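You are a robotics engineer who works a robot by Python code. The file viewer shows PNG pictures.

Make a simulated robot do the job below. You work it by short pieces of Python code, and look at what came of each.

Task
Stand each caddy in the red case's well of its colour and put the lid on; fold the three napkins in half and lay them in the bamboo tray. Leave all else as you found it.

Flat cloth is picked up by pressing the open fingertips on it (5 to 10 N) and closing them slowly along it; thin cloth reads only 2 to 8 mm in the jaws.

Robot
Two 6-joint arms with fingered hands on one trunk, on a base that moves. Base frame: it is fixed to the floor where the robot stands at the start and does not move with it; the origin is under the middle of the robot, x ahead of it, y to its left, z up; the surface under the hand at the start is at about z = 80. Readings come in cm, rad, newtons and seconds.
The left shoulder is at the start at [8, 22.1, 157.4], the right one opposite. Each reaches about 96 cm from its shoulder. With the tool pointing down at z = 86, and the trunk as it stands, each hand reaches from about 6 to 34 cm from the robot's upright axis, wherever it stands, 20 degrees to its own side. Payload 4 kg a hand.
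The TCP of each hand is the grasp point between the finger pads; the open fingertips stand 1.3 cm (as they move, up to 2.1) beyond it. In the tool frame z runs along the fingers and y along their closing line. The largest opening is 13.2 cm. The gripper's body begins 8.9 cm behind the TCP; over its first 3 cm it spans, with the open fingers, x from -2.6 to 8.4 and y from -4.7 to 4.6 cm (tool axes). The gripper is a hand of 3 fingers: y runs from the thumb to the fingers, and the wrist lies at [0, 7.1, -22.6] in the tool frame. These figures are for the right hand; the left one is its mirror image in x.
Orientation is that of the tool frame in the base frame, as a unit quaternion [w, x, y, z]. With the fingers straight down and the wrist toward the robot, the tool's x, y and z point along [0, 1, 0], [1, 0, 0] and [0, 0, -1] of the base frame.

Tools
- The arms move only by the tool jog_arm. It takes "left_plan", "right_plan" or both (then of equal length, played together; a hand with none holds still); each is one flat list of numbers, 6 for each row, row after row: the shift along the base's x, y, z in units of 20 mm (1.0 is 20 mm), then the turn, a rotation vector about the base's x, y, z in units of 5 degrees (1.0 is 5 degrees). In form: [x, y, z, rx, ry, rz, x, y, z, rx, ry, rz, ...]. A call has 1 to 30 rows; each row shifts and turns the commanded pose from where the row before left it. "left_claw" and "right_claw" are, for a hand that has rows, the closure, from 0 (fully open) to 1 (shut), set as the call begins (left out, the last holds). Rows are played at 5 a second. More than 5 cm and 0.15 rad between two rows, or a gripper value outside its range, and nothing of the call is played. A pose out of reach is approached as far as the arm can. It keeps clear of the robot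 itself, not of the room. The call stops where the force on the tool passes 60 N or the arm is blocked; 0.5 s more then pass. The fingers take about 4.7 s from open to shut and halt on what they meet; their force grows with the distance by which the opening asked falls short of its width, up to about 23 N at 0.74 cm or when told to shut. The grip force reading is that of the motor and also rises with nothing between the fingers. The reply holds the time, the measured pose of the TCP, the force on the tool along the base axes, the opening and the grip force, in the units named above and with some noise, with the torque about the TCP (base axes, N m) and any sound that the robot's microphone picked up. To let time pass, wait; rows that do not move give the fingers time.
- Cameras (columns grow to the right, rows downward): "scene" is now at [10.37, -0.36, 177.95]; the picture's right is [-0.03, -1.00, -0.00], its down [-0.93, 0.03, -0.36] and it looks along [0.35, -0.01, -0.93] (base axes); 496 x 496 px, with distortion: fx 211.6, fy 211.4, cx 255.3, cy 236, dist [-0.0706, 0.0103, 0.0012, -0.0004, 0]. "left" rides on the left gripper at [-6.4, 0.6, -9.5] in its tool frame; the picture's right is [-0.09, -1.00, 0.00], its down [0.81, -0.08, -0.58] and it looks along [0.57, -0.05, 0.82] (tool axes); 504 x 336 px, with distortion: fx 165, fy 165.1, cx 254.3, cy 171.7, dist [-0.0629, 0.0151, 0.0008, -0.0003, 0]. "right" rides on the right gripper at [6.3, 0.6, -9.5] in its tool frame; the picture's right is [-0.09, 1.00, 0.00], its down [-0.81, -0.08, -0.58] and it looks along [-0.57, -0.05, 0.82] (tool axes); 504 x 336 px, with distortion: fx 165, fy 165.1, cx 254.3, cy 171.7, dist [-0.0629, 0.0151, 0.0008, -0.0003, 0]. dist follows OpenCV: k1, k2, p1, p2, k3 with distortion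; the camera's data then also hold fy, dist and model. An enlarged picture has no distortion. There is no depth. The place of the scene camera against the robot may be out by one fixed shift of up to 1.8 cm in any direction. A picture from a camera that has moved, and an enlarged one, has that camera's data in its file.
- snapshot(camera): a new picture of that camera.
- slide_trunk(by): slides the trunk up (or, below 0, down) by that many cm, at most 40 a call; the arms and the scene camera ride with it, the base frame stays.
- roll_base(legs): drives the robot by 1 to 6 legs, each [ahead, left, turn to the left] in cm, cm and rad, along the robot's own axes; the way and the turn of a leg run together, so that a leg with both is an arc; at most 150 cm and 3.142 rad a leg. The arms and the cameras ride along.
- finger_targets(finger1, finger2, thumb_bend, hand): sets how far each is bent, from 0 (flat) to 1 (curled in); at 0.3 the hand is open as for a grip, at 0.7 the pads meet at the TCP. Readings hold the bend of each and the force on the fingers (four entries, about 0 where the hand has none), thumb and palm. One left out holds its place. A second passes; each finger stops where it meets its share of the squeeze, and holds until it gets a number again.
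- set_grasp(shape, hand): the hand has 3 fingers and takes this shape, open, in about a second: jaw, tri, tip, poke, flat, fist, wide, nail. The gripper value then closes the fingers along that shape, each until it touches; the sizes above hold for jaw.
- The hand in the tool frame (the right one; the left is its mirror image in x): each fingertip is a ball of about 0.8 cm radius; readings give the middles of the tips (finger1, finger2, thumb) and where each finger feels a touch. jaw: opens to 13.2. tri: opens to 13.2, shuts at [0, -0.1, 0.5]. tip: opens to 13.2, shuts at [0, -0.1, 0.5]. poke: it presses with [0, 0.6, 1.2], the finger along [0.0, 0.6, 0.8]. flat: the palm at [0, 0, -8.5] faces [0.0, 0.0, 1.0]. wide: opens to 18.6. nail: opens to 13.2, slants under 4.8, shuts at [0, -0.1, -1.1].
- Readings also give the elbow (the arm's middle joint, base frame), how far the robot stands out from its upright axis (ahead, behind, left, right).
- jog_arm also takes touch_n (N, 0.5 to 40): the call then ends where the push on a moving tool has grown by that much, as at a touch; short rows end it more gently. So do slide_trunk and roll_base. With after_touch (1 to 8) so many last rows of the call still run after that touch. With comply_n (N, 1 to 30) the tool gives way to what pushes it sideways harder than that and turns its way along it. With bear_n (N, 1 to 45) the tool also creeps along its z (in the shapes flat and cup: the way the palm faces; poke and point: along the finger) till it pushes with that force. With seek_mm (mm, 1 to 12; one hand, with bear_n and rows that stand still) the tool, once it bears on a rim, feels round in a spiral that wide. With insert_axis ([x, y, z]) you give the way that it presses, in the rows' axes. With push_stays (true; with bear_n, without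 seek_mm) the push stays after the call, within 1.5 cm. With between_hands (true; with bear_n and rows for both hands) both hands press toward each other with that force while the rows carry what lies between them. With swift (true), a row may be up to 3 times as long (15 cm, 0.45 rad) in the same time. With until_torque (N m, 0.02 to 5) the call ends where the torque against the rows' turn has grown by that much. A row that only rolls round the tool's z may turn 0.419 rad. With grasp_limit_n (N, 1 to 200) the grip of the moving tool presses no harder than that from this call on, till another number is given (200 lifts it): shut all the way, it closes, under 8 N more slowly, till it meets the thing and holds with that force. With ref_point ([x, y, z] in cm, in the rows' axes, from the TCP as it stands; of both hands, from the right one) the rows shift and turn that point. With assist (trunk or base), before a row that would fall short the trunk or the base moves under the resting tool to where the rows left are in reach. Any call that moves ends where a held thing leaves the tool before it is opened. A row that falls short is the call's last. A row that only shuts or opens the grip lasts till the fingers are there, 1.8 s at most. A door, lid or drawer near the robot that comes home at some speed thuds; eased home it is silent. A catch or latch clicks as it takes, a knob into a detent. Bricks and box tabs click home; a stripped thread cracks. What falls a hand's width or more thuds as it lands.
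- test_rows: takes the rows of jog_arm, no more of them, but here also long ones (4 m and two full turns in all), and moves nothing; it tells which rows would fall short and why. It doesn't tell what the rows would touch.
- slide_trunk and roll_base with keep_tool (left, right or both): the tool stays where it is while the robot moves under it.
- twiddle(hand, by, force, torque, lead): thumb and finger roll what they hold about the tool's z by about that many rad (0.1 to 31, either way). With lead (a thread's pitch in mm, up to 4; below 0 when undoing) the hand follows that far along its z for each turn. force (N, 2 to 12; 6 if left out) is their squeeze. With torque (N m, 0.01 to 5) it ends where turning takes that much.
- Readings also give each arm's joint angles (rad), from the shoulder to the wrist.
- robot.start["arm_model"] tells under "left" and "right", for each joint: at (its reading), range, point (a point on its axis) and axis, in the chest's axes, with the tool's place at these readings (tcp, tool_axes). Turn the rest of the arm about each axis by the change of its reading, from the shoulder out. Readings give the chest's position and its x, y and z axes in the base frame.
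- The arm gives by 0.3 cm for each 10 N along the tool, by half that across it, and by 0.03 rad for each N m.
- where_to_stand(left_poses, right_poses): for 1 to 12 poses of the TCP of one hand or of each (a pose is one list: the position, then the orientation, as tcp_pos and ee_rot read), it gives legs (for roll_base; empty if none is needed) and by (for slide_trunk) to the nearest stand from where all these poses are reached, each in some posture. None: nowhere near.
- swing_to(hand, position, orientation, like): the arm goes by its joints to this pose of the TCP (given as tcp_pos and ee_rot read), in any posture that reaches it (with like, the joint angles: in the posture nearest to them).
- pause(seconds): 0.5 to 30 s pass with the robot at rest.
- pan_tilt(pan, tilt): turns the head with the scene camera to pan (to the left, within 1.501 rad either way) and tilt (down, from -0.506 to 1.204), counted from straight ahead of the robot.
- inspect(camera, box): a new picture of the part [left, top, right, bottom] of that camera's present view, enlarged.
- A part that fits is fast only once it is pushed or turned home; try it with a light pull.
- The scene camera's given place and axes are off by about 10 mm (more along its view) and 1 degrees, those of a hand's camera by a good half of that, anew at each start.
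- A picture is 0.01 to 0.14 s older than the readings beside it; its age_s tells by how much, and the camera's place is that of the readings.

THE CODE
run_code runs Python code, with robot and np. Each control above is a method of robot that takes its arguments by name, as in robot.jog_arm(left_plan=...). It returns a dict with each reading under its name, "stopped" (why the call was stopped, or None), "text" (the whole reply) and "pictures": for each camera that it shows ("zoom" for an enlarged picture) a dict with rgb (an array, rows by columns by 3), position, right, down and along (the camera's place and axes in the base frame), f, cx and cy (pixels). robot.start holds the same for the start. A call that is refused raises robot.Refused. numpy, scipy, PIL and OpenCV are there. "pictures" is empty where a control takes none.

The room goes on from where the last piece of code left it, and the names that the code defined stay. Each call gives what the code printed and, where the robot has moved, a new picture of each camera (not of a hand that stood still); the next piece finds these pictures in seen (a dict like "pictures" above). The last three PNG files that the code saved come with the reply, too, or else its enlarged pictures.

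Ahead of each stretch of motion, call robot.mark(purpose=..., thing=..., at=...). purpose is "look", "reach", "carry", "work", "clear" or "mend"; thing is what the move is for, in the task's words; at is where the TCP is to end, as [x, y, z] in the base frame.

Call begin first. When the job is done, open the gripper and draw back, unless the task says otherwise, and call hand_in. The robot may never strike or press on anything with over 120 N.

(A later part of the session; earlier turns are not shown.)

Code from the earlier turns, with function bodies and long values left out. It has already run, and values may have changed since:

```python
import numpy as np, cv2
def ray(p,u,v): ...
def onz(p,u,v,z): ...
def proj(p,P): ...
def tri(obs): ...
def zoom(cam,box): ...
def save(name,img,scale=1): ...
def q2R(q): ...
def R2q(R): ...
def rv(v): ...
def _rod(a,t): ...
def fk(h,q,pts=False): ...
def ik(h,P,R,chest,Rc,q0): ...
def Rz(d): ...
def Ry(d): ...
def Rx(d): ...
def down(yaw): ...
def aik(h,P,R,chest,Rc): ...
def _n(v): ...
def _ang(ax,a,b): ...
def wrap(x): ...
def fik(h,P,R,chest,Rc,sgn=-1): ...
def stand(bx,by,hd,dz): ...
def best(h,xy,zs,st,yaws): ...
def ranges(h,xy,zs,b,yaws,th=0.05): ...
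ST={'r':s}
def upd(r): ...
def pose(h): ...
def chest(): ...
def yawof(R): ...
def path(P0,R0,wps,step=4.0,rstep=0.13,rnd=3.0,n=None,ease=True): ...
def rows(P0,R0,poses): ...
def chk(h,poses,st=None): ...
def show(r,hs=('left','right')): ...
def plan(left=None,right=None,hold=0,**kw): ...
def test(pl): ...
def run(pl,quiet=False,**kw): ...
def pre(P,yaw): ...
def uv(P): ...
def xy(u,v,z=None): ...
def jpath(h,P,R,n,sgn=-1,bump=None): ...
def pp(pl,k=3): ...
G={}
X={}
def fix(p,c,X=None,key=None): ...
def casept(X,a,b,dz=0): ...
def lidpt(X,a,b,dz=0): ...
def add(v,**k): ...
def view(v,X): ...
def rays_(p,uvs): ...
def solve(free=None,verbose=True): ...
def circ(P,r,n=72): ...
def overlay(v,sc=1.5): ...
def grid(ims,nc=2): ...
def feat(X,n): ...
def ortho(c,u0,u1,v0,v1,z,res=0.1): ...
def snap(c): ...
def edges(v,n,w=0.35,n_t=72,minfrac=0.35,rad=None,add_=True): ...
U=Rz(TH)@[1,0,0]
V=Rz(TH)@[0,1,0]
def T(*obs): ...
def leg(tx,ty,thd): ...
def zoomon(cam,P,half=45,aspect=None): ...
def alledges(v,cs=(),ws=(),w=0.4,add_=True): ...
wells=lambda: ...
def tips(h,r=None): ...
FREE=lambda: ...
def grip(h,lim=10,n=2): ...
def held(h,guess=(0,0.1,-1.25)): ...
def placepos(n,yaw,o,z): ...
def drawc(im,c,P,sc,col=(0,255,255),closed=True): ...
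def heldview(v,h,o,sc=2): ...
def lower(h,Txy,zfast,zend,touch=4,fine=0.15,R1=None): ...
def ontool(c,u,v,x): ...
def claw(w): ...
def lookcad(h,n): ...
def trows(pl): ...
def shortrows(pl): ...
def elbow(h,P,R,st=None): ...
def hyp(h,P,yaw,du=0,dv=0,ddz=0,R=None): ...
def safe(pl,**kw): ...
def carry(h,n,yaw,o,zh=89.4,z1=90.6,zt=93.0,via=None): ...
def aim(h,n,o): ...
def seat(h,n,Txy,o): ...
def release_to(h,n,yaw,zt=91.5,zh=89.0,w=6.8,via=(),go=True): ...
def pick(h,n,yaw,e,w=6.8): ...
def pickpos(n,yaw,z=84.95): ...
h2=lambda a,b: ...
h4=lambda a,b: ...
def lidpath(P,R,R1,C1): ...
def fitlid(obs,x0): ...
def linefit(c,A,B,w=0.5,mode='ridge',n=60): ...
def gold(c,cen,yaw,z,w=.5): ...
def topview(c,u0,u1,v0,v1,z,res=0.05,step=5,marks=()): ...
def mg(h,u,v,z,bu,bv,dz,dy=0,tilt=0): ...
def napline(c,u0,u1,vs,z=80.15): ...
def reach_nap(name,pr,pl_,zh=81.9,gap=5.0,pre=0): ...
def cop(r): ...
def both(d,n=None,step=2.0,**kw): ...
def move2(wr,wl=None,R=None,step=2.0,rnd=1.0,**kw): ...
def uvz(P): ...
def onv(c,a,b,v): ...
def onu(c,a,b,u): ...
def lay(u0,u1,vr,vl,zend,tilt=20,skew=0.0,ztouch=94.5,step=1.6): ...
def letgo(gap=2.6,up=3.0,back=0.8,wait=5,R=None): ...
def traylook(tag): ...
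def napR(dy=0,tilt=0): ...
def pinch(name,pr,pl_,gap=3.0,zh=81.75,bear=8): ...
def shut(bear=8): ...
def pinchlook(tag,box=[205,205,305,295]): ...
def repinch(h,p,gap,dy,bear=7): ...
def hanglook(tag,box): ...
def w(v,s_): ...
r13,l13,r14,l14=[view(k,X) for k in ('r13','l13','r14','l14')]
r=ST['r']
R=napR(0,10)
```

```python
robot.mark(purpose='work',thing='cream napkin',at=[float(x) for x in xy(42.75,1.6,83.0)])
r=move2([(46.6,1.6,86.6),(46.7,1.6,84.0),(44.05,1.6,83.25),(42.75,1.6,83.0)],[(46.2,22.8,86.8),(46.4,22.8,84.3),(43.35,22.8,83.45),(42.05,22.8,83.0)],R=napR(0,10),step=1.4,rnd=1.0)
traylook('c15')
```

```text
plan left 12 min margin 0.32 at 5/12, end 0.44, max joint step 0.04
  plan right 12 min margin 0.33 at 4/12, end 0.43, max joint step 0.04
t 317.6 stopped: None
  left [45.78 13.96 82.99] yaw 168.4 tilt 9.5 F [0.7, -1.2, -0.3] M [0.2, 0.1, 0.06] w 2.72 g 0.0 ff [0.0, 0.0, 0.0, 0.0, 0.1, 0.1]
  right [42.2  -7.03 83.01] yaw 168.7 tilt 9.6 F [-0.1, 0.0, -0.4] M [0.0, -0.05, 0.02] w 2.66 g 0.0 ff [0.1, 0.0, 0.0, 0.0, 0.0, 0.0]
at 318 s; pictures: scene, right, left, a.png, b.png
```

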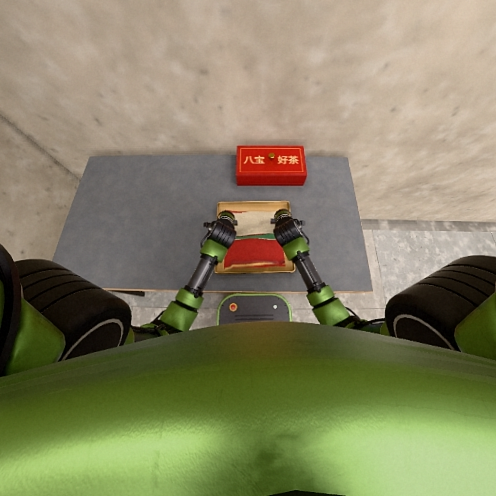

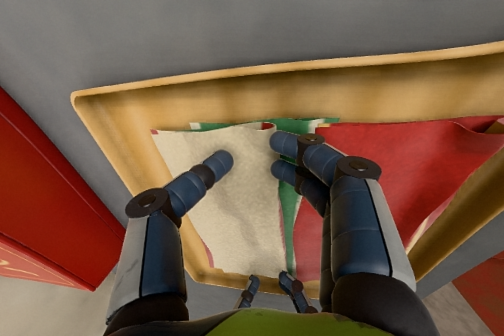

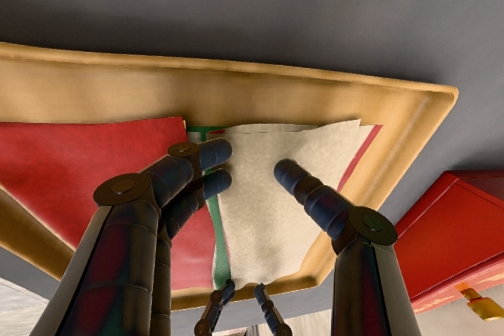

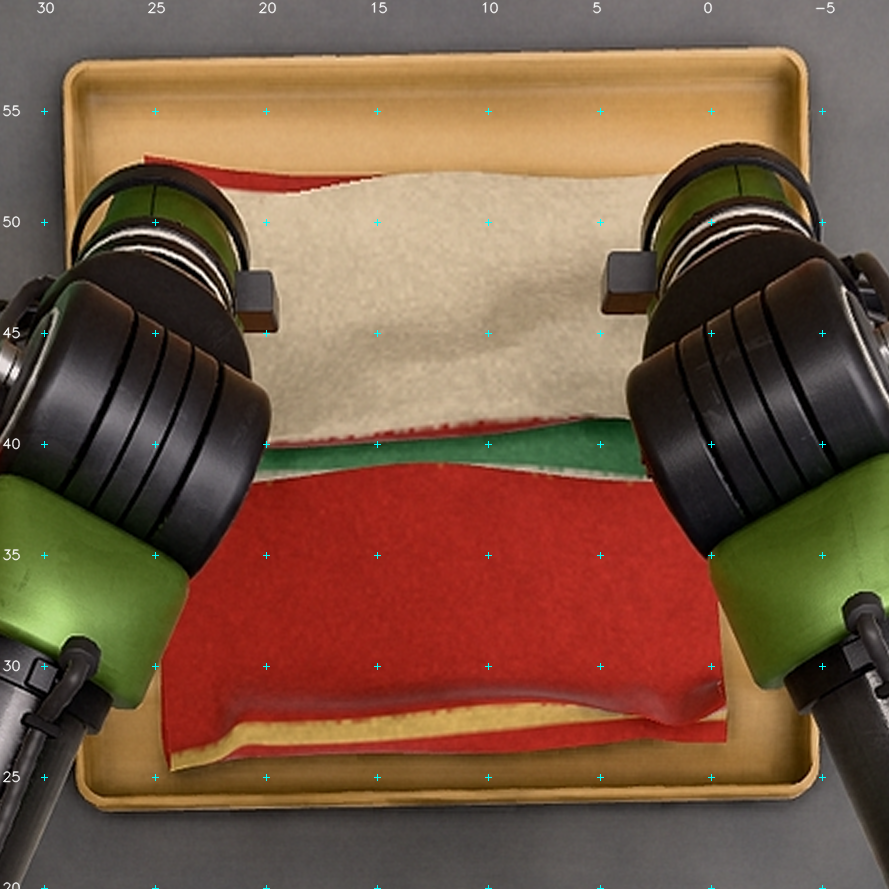

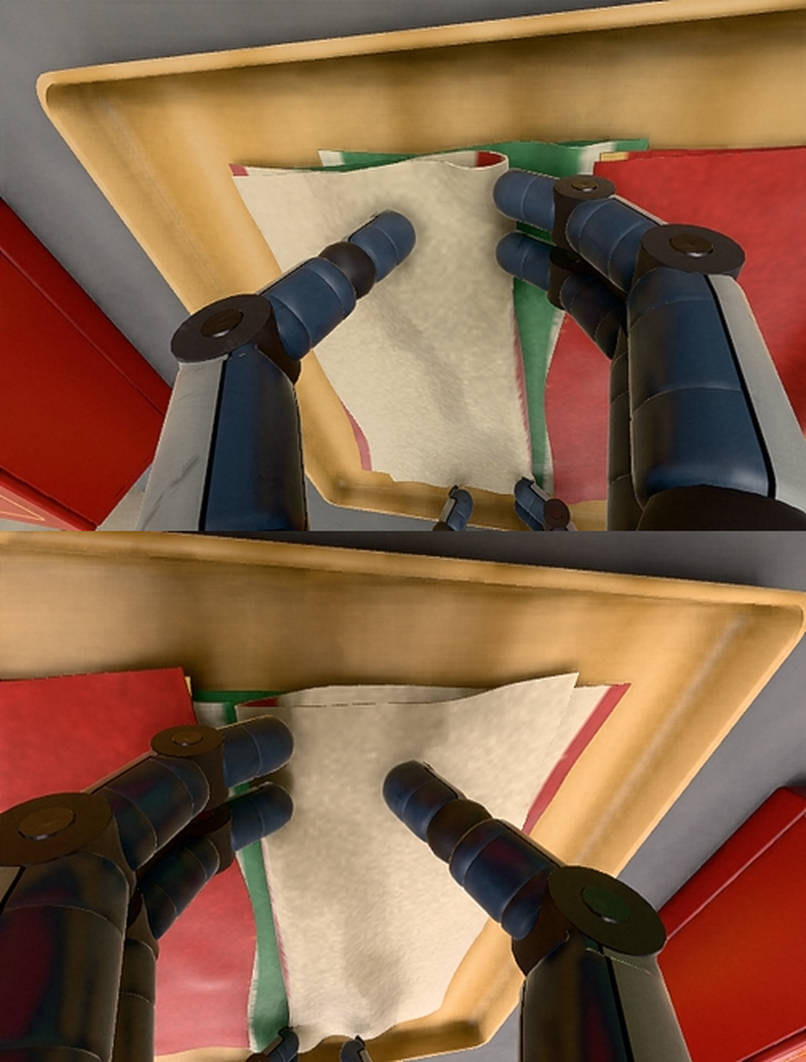

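```python
robot.mark(purpose='clear',thing='cream napkin',at=[float(x) for x in xy(41.5,1.6,89.0)])
r=move2([(42.6,1.6,85.0),(41.5,1.6,89.0)],[(41.9,22.8,85.0),(40.8,22.8,89.0)],R=napR(0,10),step=2.0,rnd=1.0)
G['r16']=zoom('right',[140,70,450,280]);G['l16']=zoom('left',[40,70,380,280]);save('b.png',grid([G['r16']['rgb'],G['l16']['rgb']],1),1.9)
G['r17']=zoom('right',[350,80,450,160]);G['l17']=zoom('left',[40,80,140,160]);save('a.png',grid([G['r17']['rgb'],G['l17']['rgb']],2),1.0)
```

```text
plan left 4 min margin 0.37 at 3/4, end 0.37, max joint step 0.06
  plan right 4 min margin 0.37 at 3/4, end 0.37, max joint step 0.06
t 318.9 stopped: None
  left [44.49 14.15 88.96] yaw 168.5 tilt 9.4 F [0.1, -1.3, -0.3] M [0.21, 0.01, 0.07] w 2.72 g 0.1 ff [0.1, 0.1, 0.0, 0.0, 0.1, 0.0]
  right [40.92 -6.71 88.98] yaw 168.3 tilt 9.5 F [-0.3, 0.4, -0.6] M [-0.05, -0.1, -0.02] w 2.66 g 0.0 ff [0.0, 0.0, 0.0, 0.0, 0.1, 0.1]
at 319 s; pictures: scene, right, left, b.png, a.png
```

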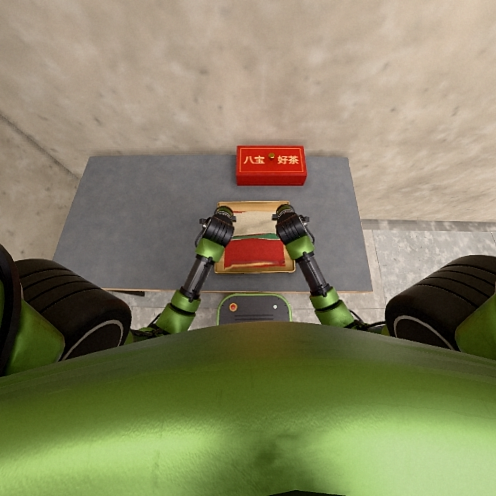

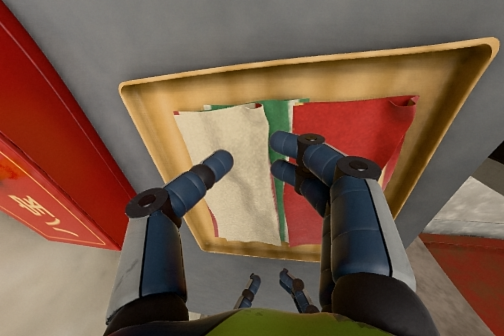

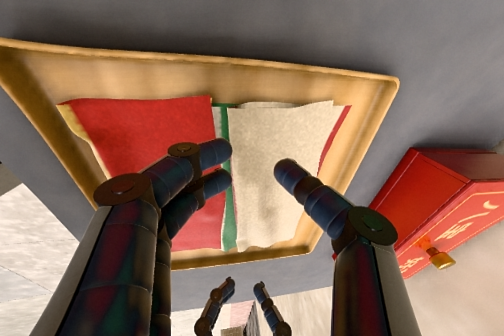

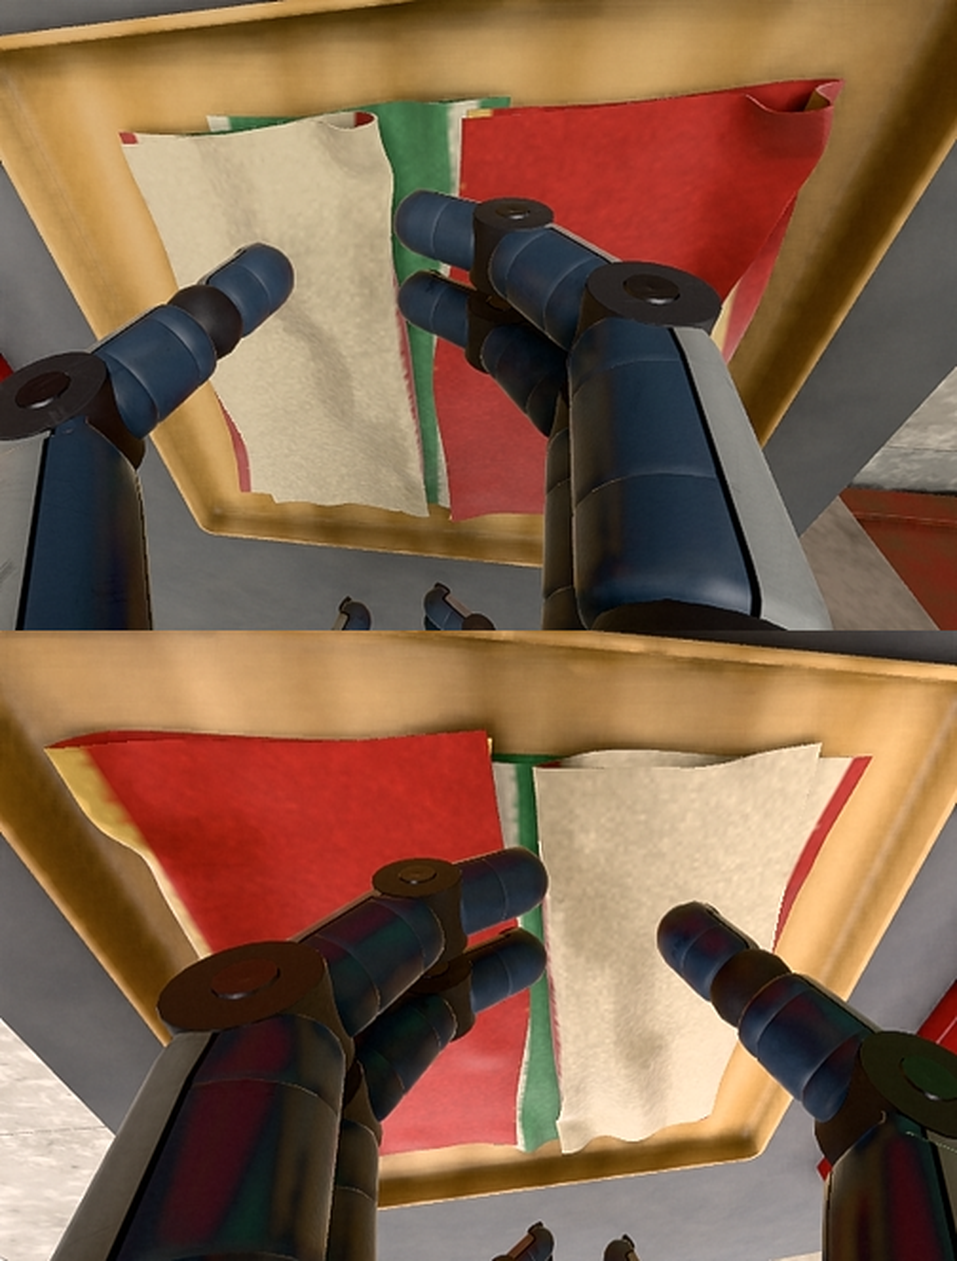

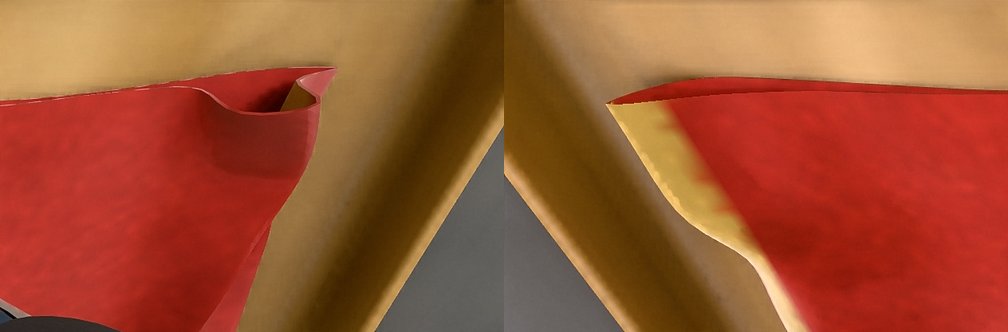

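```python
r17=view('r17',X);l17=view('l17',X)
G['s17']=zoom('scene',[255,240,300,285]);s17=view('s17',X)
save('a.png',G['s17']['rgb'],1.6)
for v in (-0.5,0,0.5,1): print(v,onv(r17,260,113,v),onv(r17,318,104,v))
print('corner',uvz(onz(r17,335,68,80.6)))
r16=view('r16',X);l16=view('l16',X)
k=1.9;H=G['r16']['rgb'].shape[0]
print(G['r16']['rgb'].shape,G['l16']['rgb'].shape)
def L(a,b,z=80.8): return uvz(onz(l16,a/k,b/k-H,z))
def Rr(a,b,z=80.8): return uvz(onz(r16,a/k,b/k,z))
print('cream L top',L(821,744),'hem',L(871,757,80.6),'fold',L(535,767,81))
print('cream R top',Rr(121,144),'hem',Rr(120,133,80.6),'fold',Rr(375,115,81.3))
print('green R far',Rr(207,117,80.6),'near low',Rr(510,98,80.6),'near top',Rr(450,102))
```

```text
-0.5 [29.67 -0.5  83.78] [28.42 -0.5  83.34]
0 [28.5  -0.   81.94] [27.1  -0.   81.44]
0.5 [27.33  0.5  80.09] [25.77  0.5  79.54]
1 [26.16  1.   78.24] [24.45  1.   77.63]
corner [26.52 -0.56 80.6 ]
(332, 504, 3) (332, 504, 3)
cream L top [50.5  25.94 80.8 ] hem [53.11 25.56 80.6 ] fold [39.45 24.52 81.  ]
cream R top [52.15  0.24 80.8 ] hem [52.16 -0.16 80.6 ] fold [41.35 -0.46 81.3 ]
green R far [48.13 -0.58 80.6 ] near low [36.62 -0.61 80.6 ] near top [38.7  -0.64 80.8 ]
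at 319 s; pictures: a.png
```

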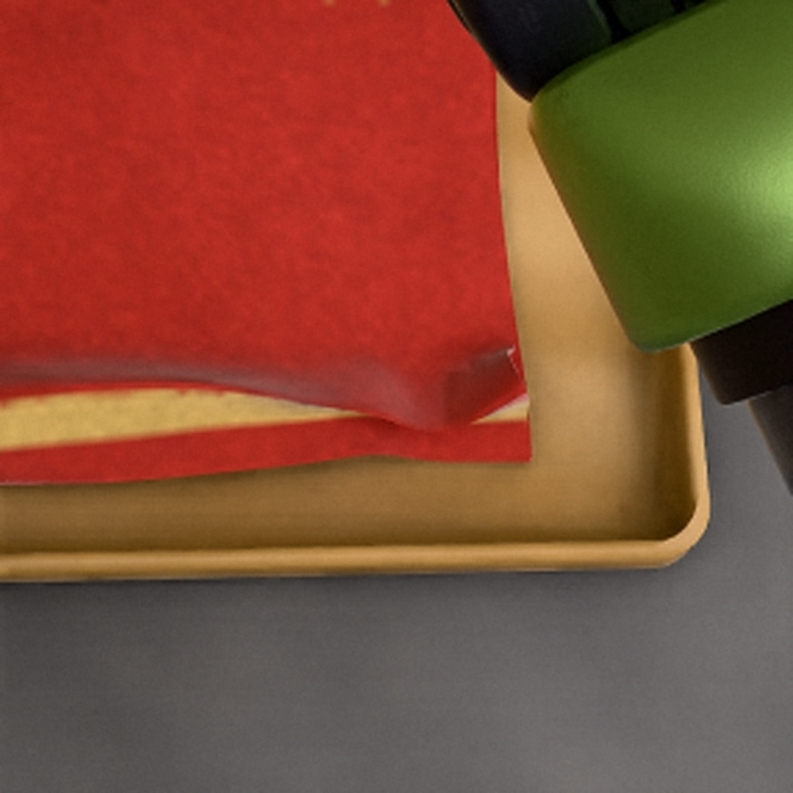

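```python
G['l18']=zoom('left',[285,80,375,140]);G['r18']=zoom('right',[195,205,285,265])
save('a.png',grid([G['l18']['rgb'],G['r18']['rgb']],1),1.6);print(G['l18']['rgb'].shape)
```

```text
(332, 504, 3)
at 319 s; pictures: a.png
```

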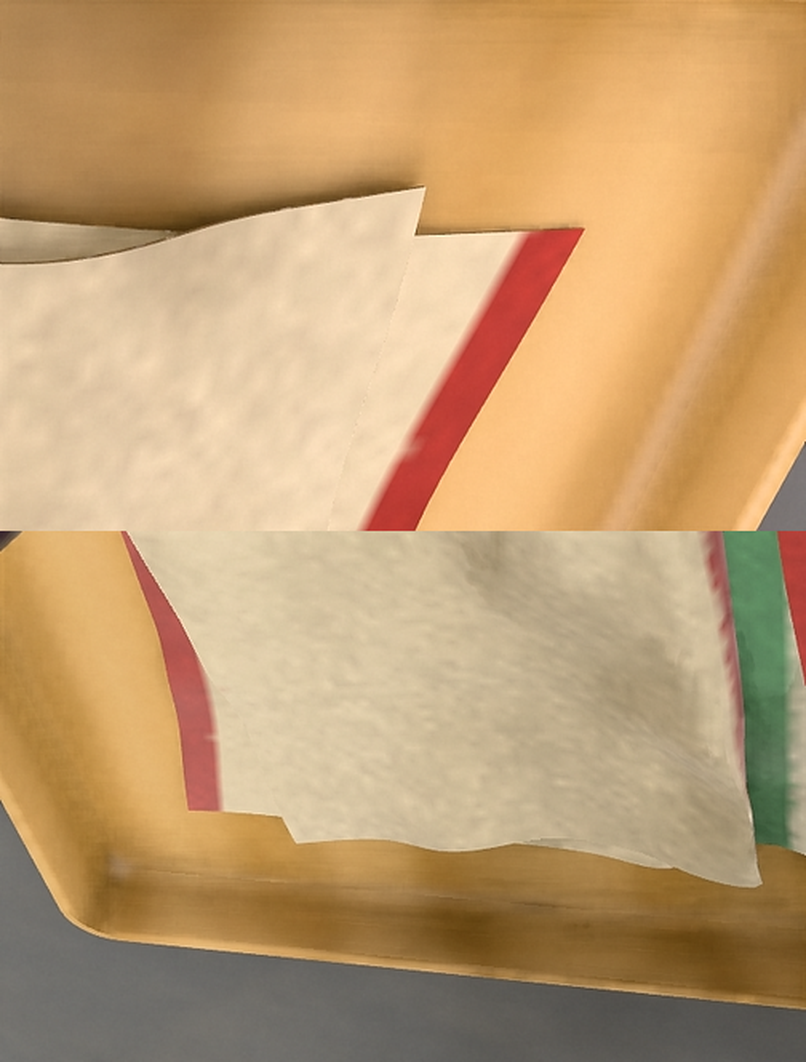

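```python
robot.mark(purpose='clear',thing='bamboo tray',at=[float(x) for x in xy(38,-11,103)])
r=move2([(41,0,94),(38,-11,103)],[(40.5,24.5,94),(38,35,103)],R=napR(0,10),step=2.6,rnd=3.0,left_claw=0.0,right_claw=0.0)
G['s20']=zoom('scene',[205,185,305,290]);save('a.png',topview(view('s20',X),20,60,-8,32,80.8,0.045))
G['s21']=zoom('scene',[225,130,320,200]);save('b.png',G['s21']['rgb'],1.6)
```

```text
plan left 10 min margin -0.13 at 8/10, end -0.11, max joint step 6.23
  plan right 10 min margin -0.11 at 8/10, end -0.10, max joint step 6.23
Traceback (most recent call last):
  File "code110", line 2, in <module>
    r=move2([(41,0,94),(38,-11,103)],[(40.5,24.5,94),(38,35,103)],R=napR(0,10),step=2.6,rnd=3.0,left_claw=0.0,right_claw=0.0)
  File "code74", line 4, in move2
    pl=plan(right=[(xy(*w),R) for w in wr],left=[(xy(*w),R) for w in wl],step=step,rnd=rnd);return safe(pl,**kw)
                                                                                                   ~~~~^^^^^^^^^
  File "code34", line 5, in safe
    assert t=='ok',t
           ^^^^^^^
AssertionError: left hand would fall short: row 8, 9 (row 8: joint 6 at its end (1 is at the shoulder); short by 2.6 cm and 0.0 rad; no clear posture reaches the last pose from here; it does with the base 0.0 cm ahead and 10.0 to the left; it does with the tool turned by [-0.209, -0.14, -0.035] rad about the base axes; with assist the robot looks for a place from which the rows are in reach) | right hand would fall short: row 8, 9 (row 8: joint 6 at its end (1 is at the shoulder); short by 2.7 cm and 0.017 rad; no clear posture reaches the last pose from here; it does with the base 0.0 cm ahead and 10.0 to the left; it does with the tool turned by [-0.209, -0.14, -0.035] rad about the base axes; with assist the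 robot looks for a place from which the rows are in reach)
at 319 s; pictures: scene
```

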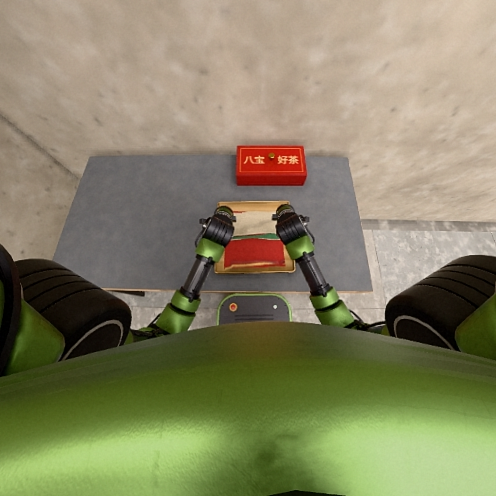

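```python
for tl in (20,28,35):
    R=napR(0,tl)
    pl=plan(right=[(xy(41,0,94),napR(0,14)),(xy(39,-9,102),R)],left=[(xy(40.5,24.5,94),napR(0,14)),(xy(39,33,102),R)],step=2.6,rnd=3.0)
    print(tl,test(pl))
```

```text
left 9 min margin -0.07 at 8/9, end -0.07, max joint step 0.08 [-0.07 -0.44  0.    2.48 -0.07 -1.01 -3.07]
right 9 min margin -0.09 at 8/9, end -0.09, max joint step 0.09 [-0.04 -0.45  0.    2.48 -0.05 -1.   -3.09]
left hand would fall short: row 8 (row 8: joint 6 at its end (1 is at the shoulder); short by 0.8 cm and 0.0 rad; no clear posture reaches the last pose from here; it does with the base 0.0 cm ahead and 10.0 to the left; it does with the tool turned by [-0.052, -0.262, 0.0] rad about the base axes; with assist the robot looks for a place from which the rows are in reach)
right hand would fall short: row 8 (row 8: joint 6 at its end (1 is at the shoulder); short by 1.0 cm and 0.0 rad; no clear posture reaches the last pose from here; it does with the base 0.0 cm ahead and 10.0 to the left; it does with the tool turned by [-0.052, -0.262, 0.0] rad about the base axes; with assist the robot looks for a place from which the rows are in reach)
left fingertips at the last pose, as now bent (base frame): [[43.2, 26.1, 100.8], [42.8, 23.7, 100.8], [47.1, 24.0, 102.4]]
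right fingertips at the last pose, as now bent (base frame): [[34.5, -17.4, 100.8], [34.9, -15.1, 100.8], [38.6, -17.1, 102.4]]
20 None
left 9 min margin -0.04 at 8/9, end -0.04, max joint step 0.09 [-0.08 -0.54  0.    2.47 -0.1  -0.76 -3.04]
right 9 min margin -0.07 at 8/9, end -0.07, max joint step 0.09 [-0.05 -0.55  0.    2.47 -0.07 -0.75 -3.07]
right hand would fall short: row 9 (row 9: joint 6 at its end (1 is at the shoulder); short by 0.6 cm and 0.017 rad; the last pose is in reach with the trunk moved by 5.0 cm; with assist the robot looks for a place from which the rows are in reach)
left fingertips at the last pose, as now bent (base frame): [[43.4, 26.0, 100.5], [43.0, 23.7, 100.6], [47.0, 24.1, 102.7]]
right fingertips at the last pose, as now bent (base frame): [[34.6, -17.5, 100.6], [35.1, -15.1, 100.6], [38.6, -17.0, 102.7]]
28 None
left 9 min margin 0.02 at 8/9, end 0.02, max joint step 0.11 [-0.09 -0.62  0.    2.44 -0.16 -0.53 -2.98]
right 9 min margin -0.03 at 8/9, end -0.03, max joint step 0.11 [-0.05 -0.63  0.    2.45 -0.11 -0.52 -3.03]
every row is in reach
left fingertips at the last pose, as now bent (base frame): [[43.6, 26.0, 100.3], [43.2, 23.6, 100.4], [46.9, 24.1, 103.0]]
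right fingertips at the last pose, as now bent (base frame): [[34.8, -17.5, 100.4], [35.3, -15.2, 100.4], [38.5, -17.0, 102.9]]
35 None
at 319 s; pictures: scene
```

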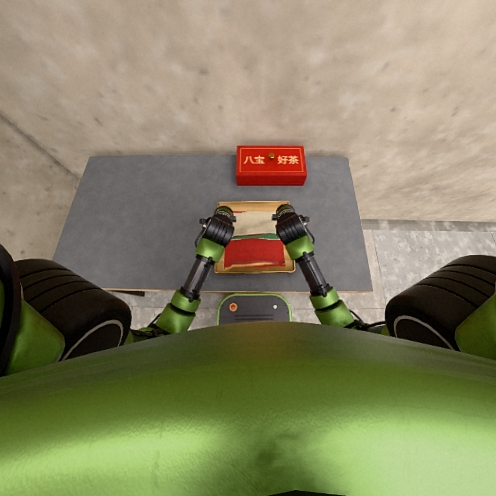

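```python
robot.mark(purpose='clear',thing='bamboo tray',at=[float(x) for x in xy(41,-4,108)])
R=napR(0,12)
pl=plan(right=[(xy(41,-4,95),R)],left=[(xy(40.5,28,95),R)],step=1.6,rnd=3.0)
r=safe(pl,left_claw=0.0,right_claw=0.0)
r=upd(robot.slide_trunk(by=13));show(ST['r'])
G['s20']=zoom('scene',[210,190,300,285]);save('a.png',topview(view('s20',X),20,60,-8,32,80.8,0.045))
G['s21']=zoom('scene',[225,135,320,205]);save('b.png',G['s21']['rgb'],1.6)
```

```text
plan left 7 min margin 0.14 at 6/7, end 0.14, max joint step 0.04
  plan right 7 min margin 0.12 at 6/7, end 0.12, max joint step 0.05
t 320.8 stopped: None
  left [45.31 19.3  95.04] yaw 168.4 tilt 11.6 F [-0.3, -1.6, -1.0] M [0.25, -0.09, 0.1] w 13.1 g 0.1 ff [0.1, 0.0, 0.0, 0.1, 0.0, 0.0]
  right [ 39.4  -12.08  95.01] yaw 168.2 tilt 11.3 F [-0.5, 0.1, -0.5] M [-0.02, -0.13, 0.0] w 13.16 g 0.1 ff [0.1, 0.0, 0.0, 0.1, 0.0, 0.0]
t 322.9 stopped: None
  left [ 45.27  19.3  107.99] yaw 168.4 tilt 11.6 F [1.0, -0.6, -0.8] M [0.1, 0.13, 0.03] w 13.1 g 0.0 ff [0.0, 0.0, 0.0, 0.1, 0.1, 0.1]
  right [ 39.38 -12.12 107.9 ] yaw 168.2 tilt 11.3 F [-0.5, -0.3, -0.4] M [0.03, -0.13, 0.04] w 13.16 g 0.0 ff [0.1, 0.0, 0.0, 0.0, 0.1, 0.0]
at 323 s; pictures: scene, right, left, a.png, b.png
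```

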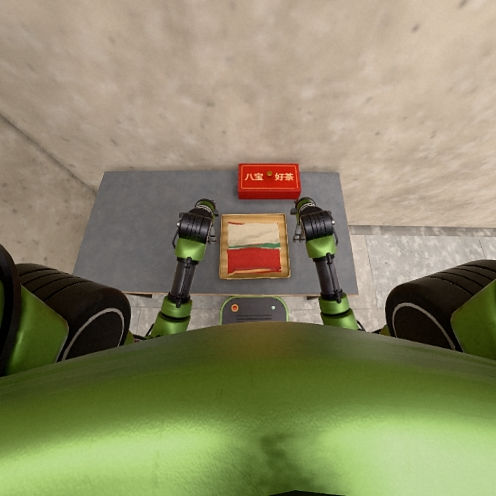

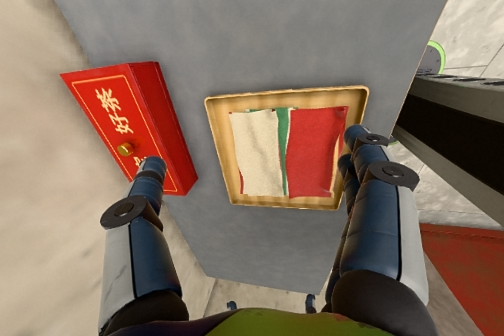

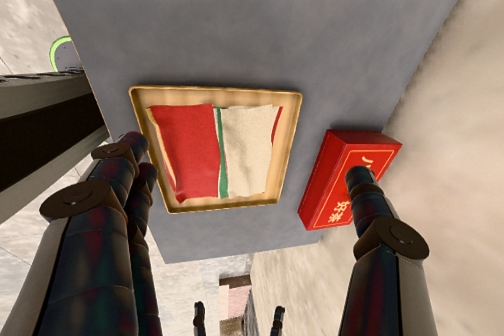

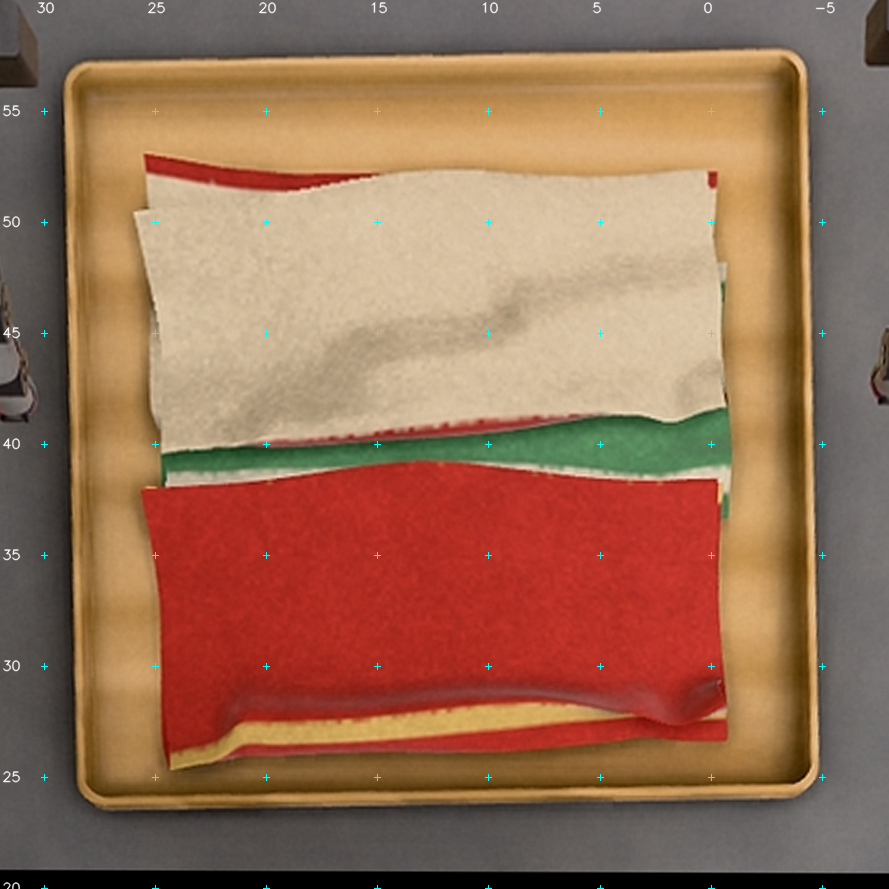

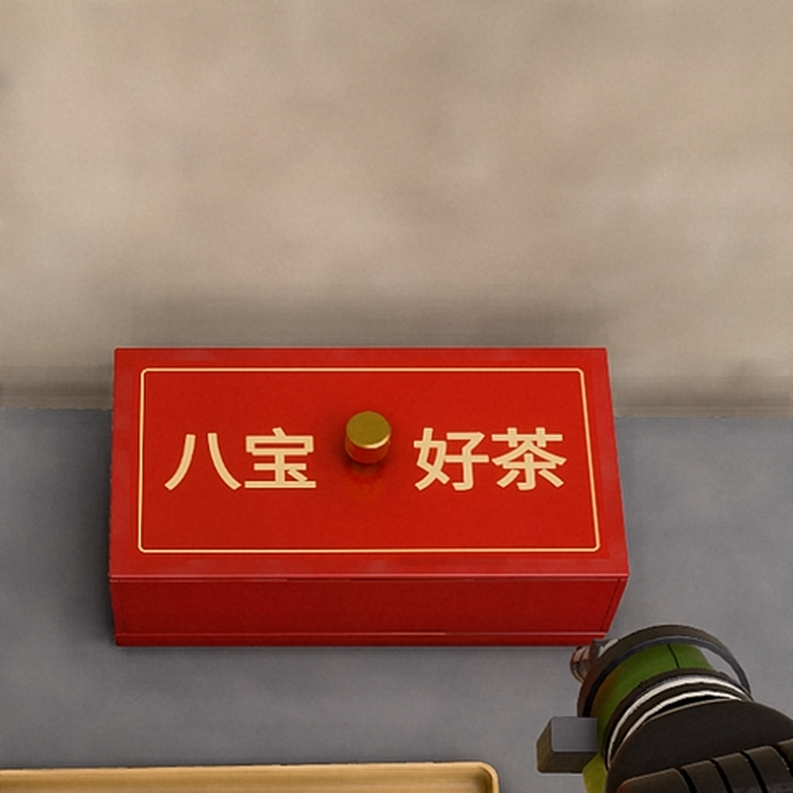

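Request:
hand_in()

```text
Handed in.
```

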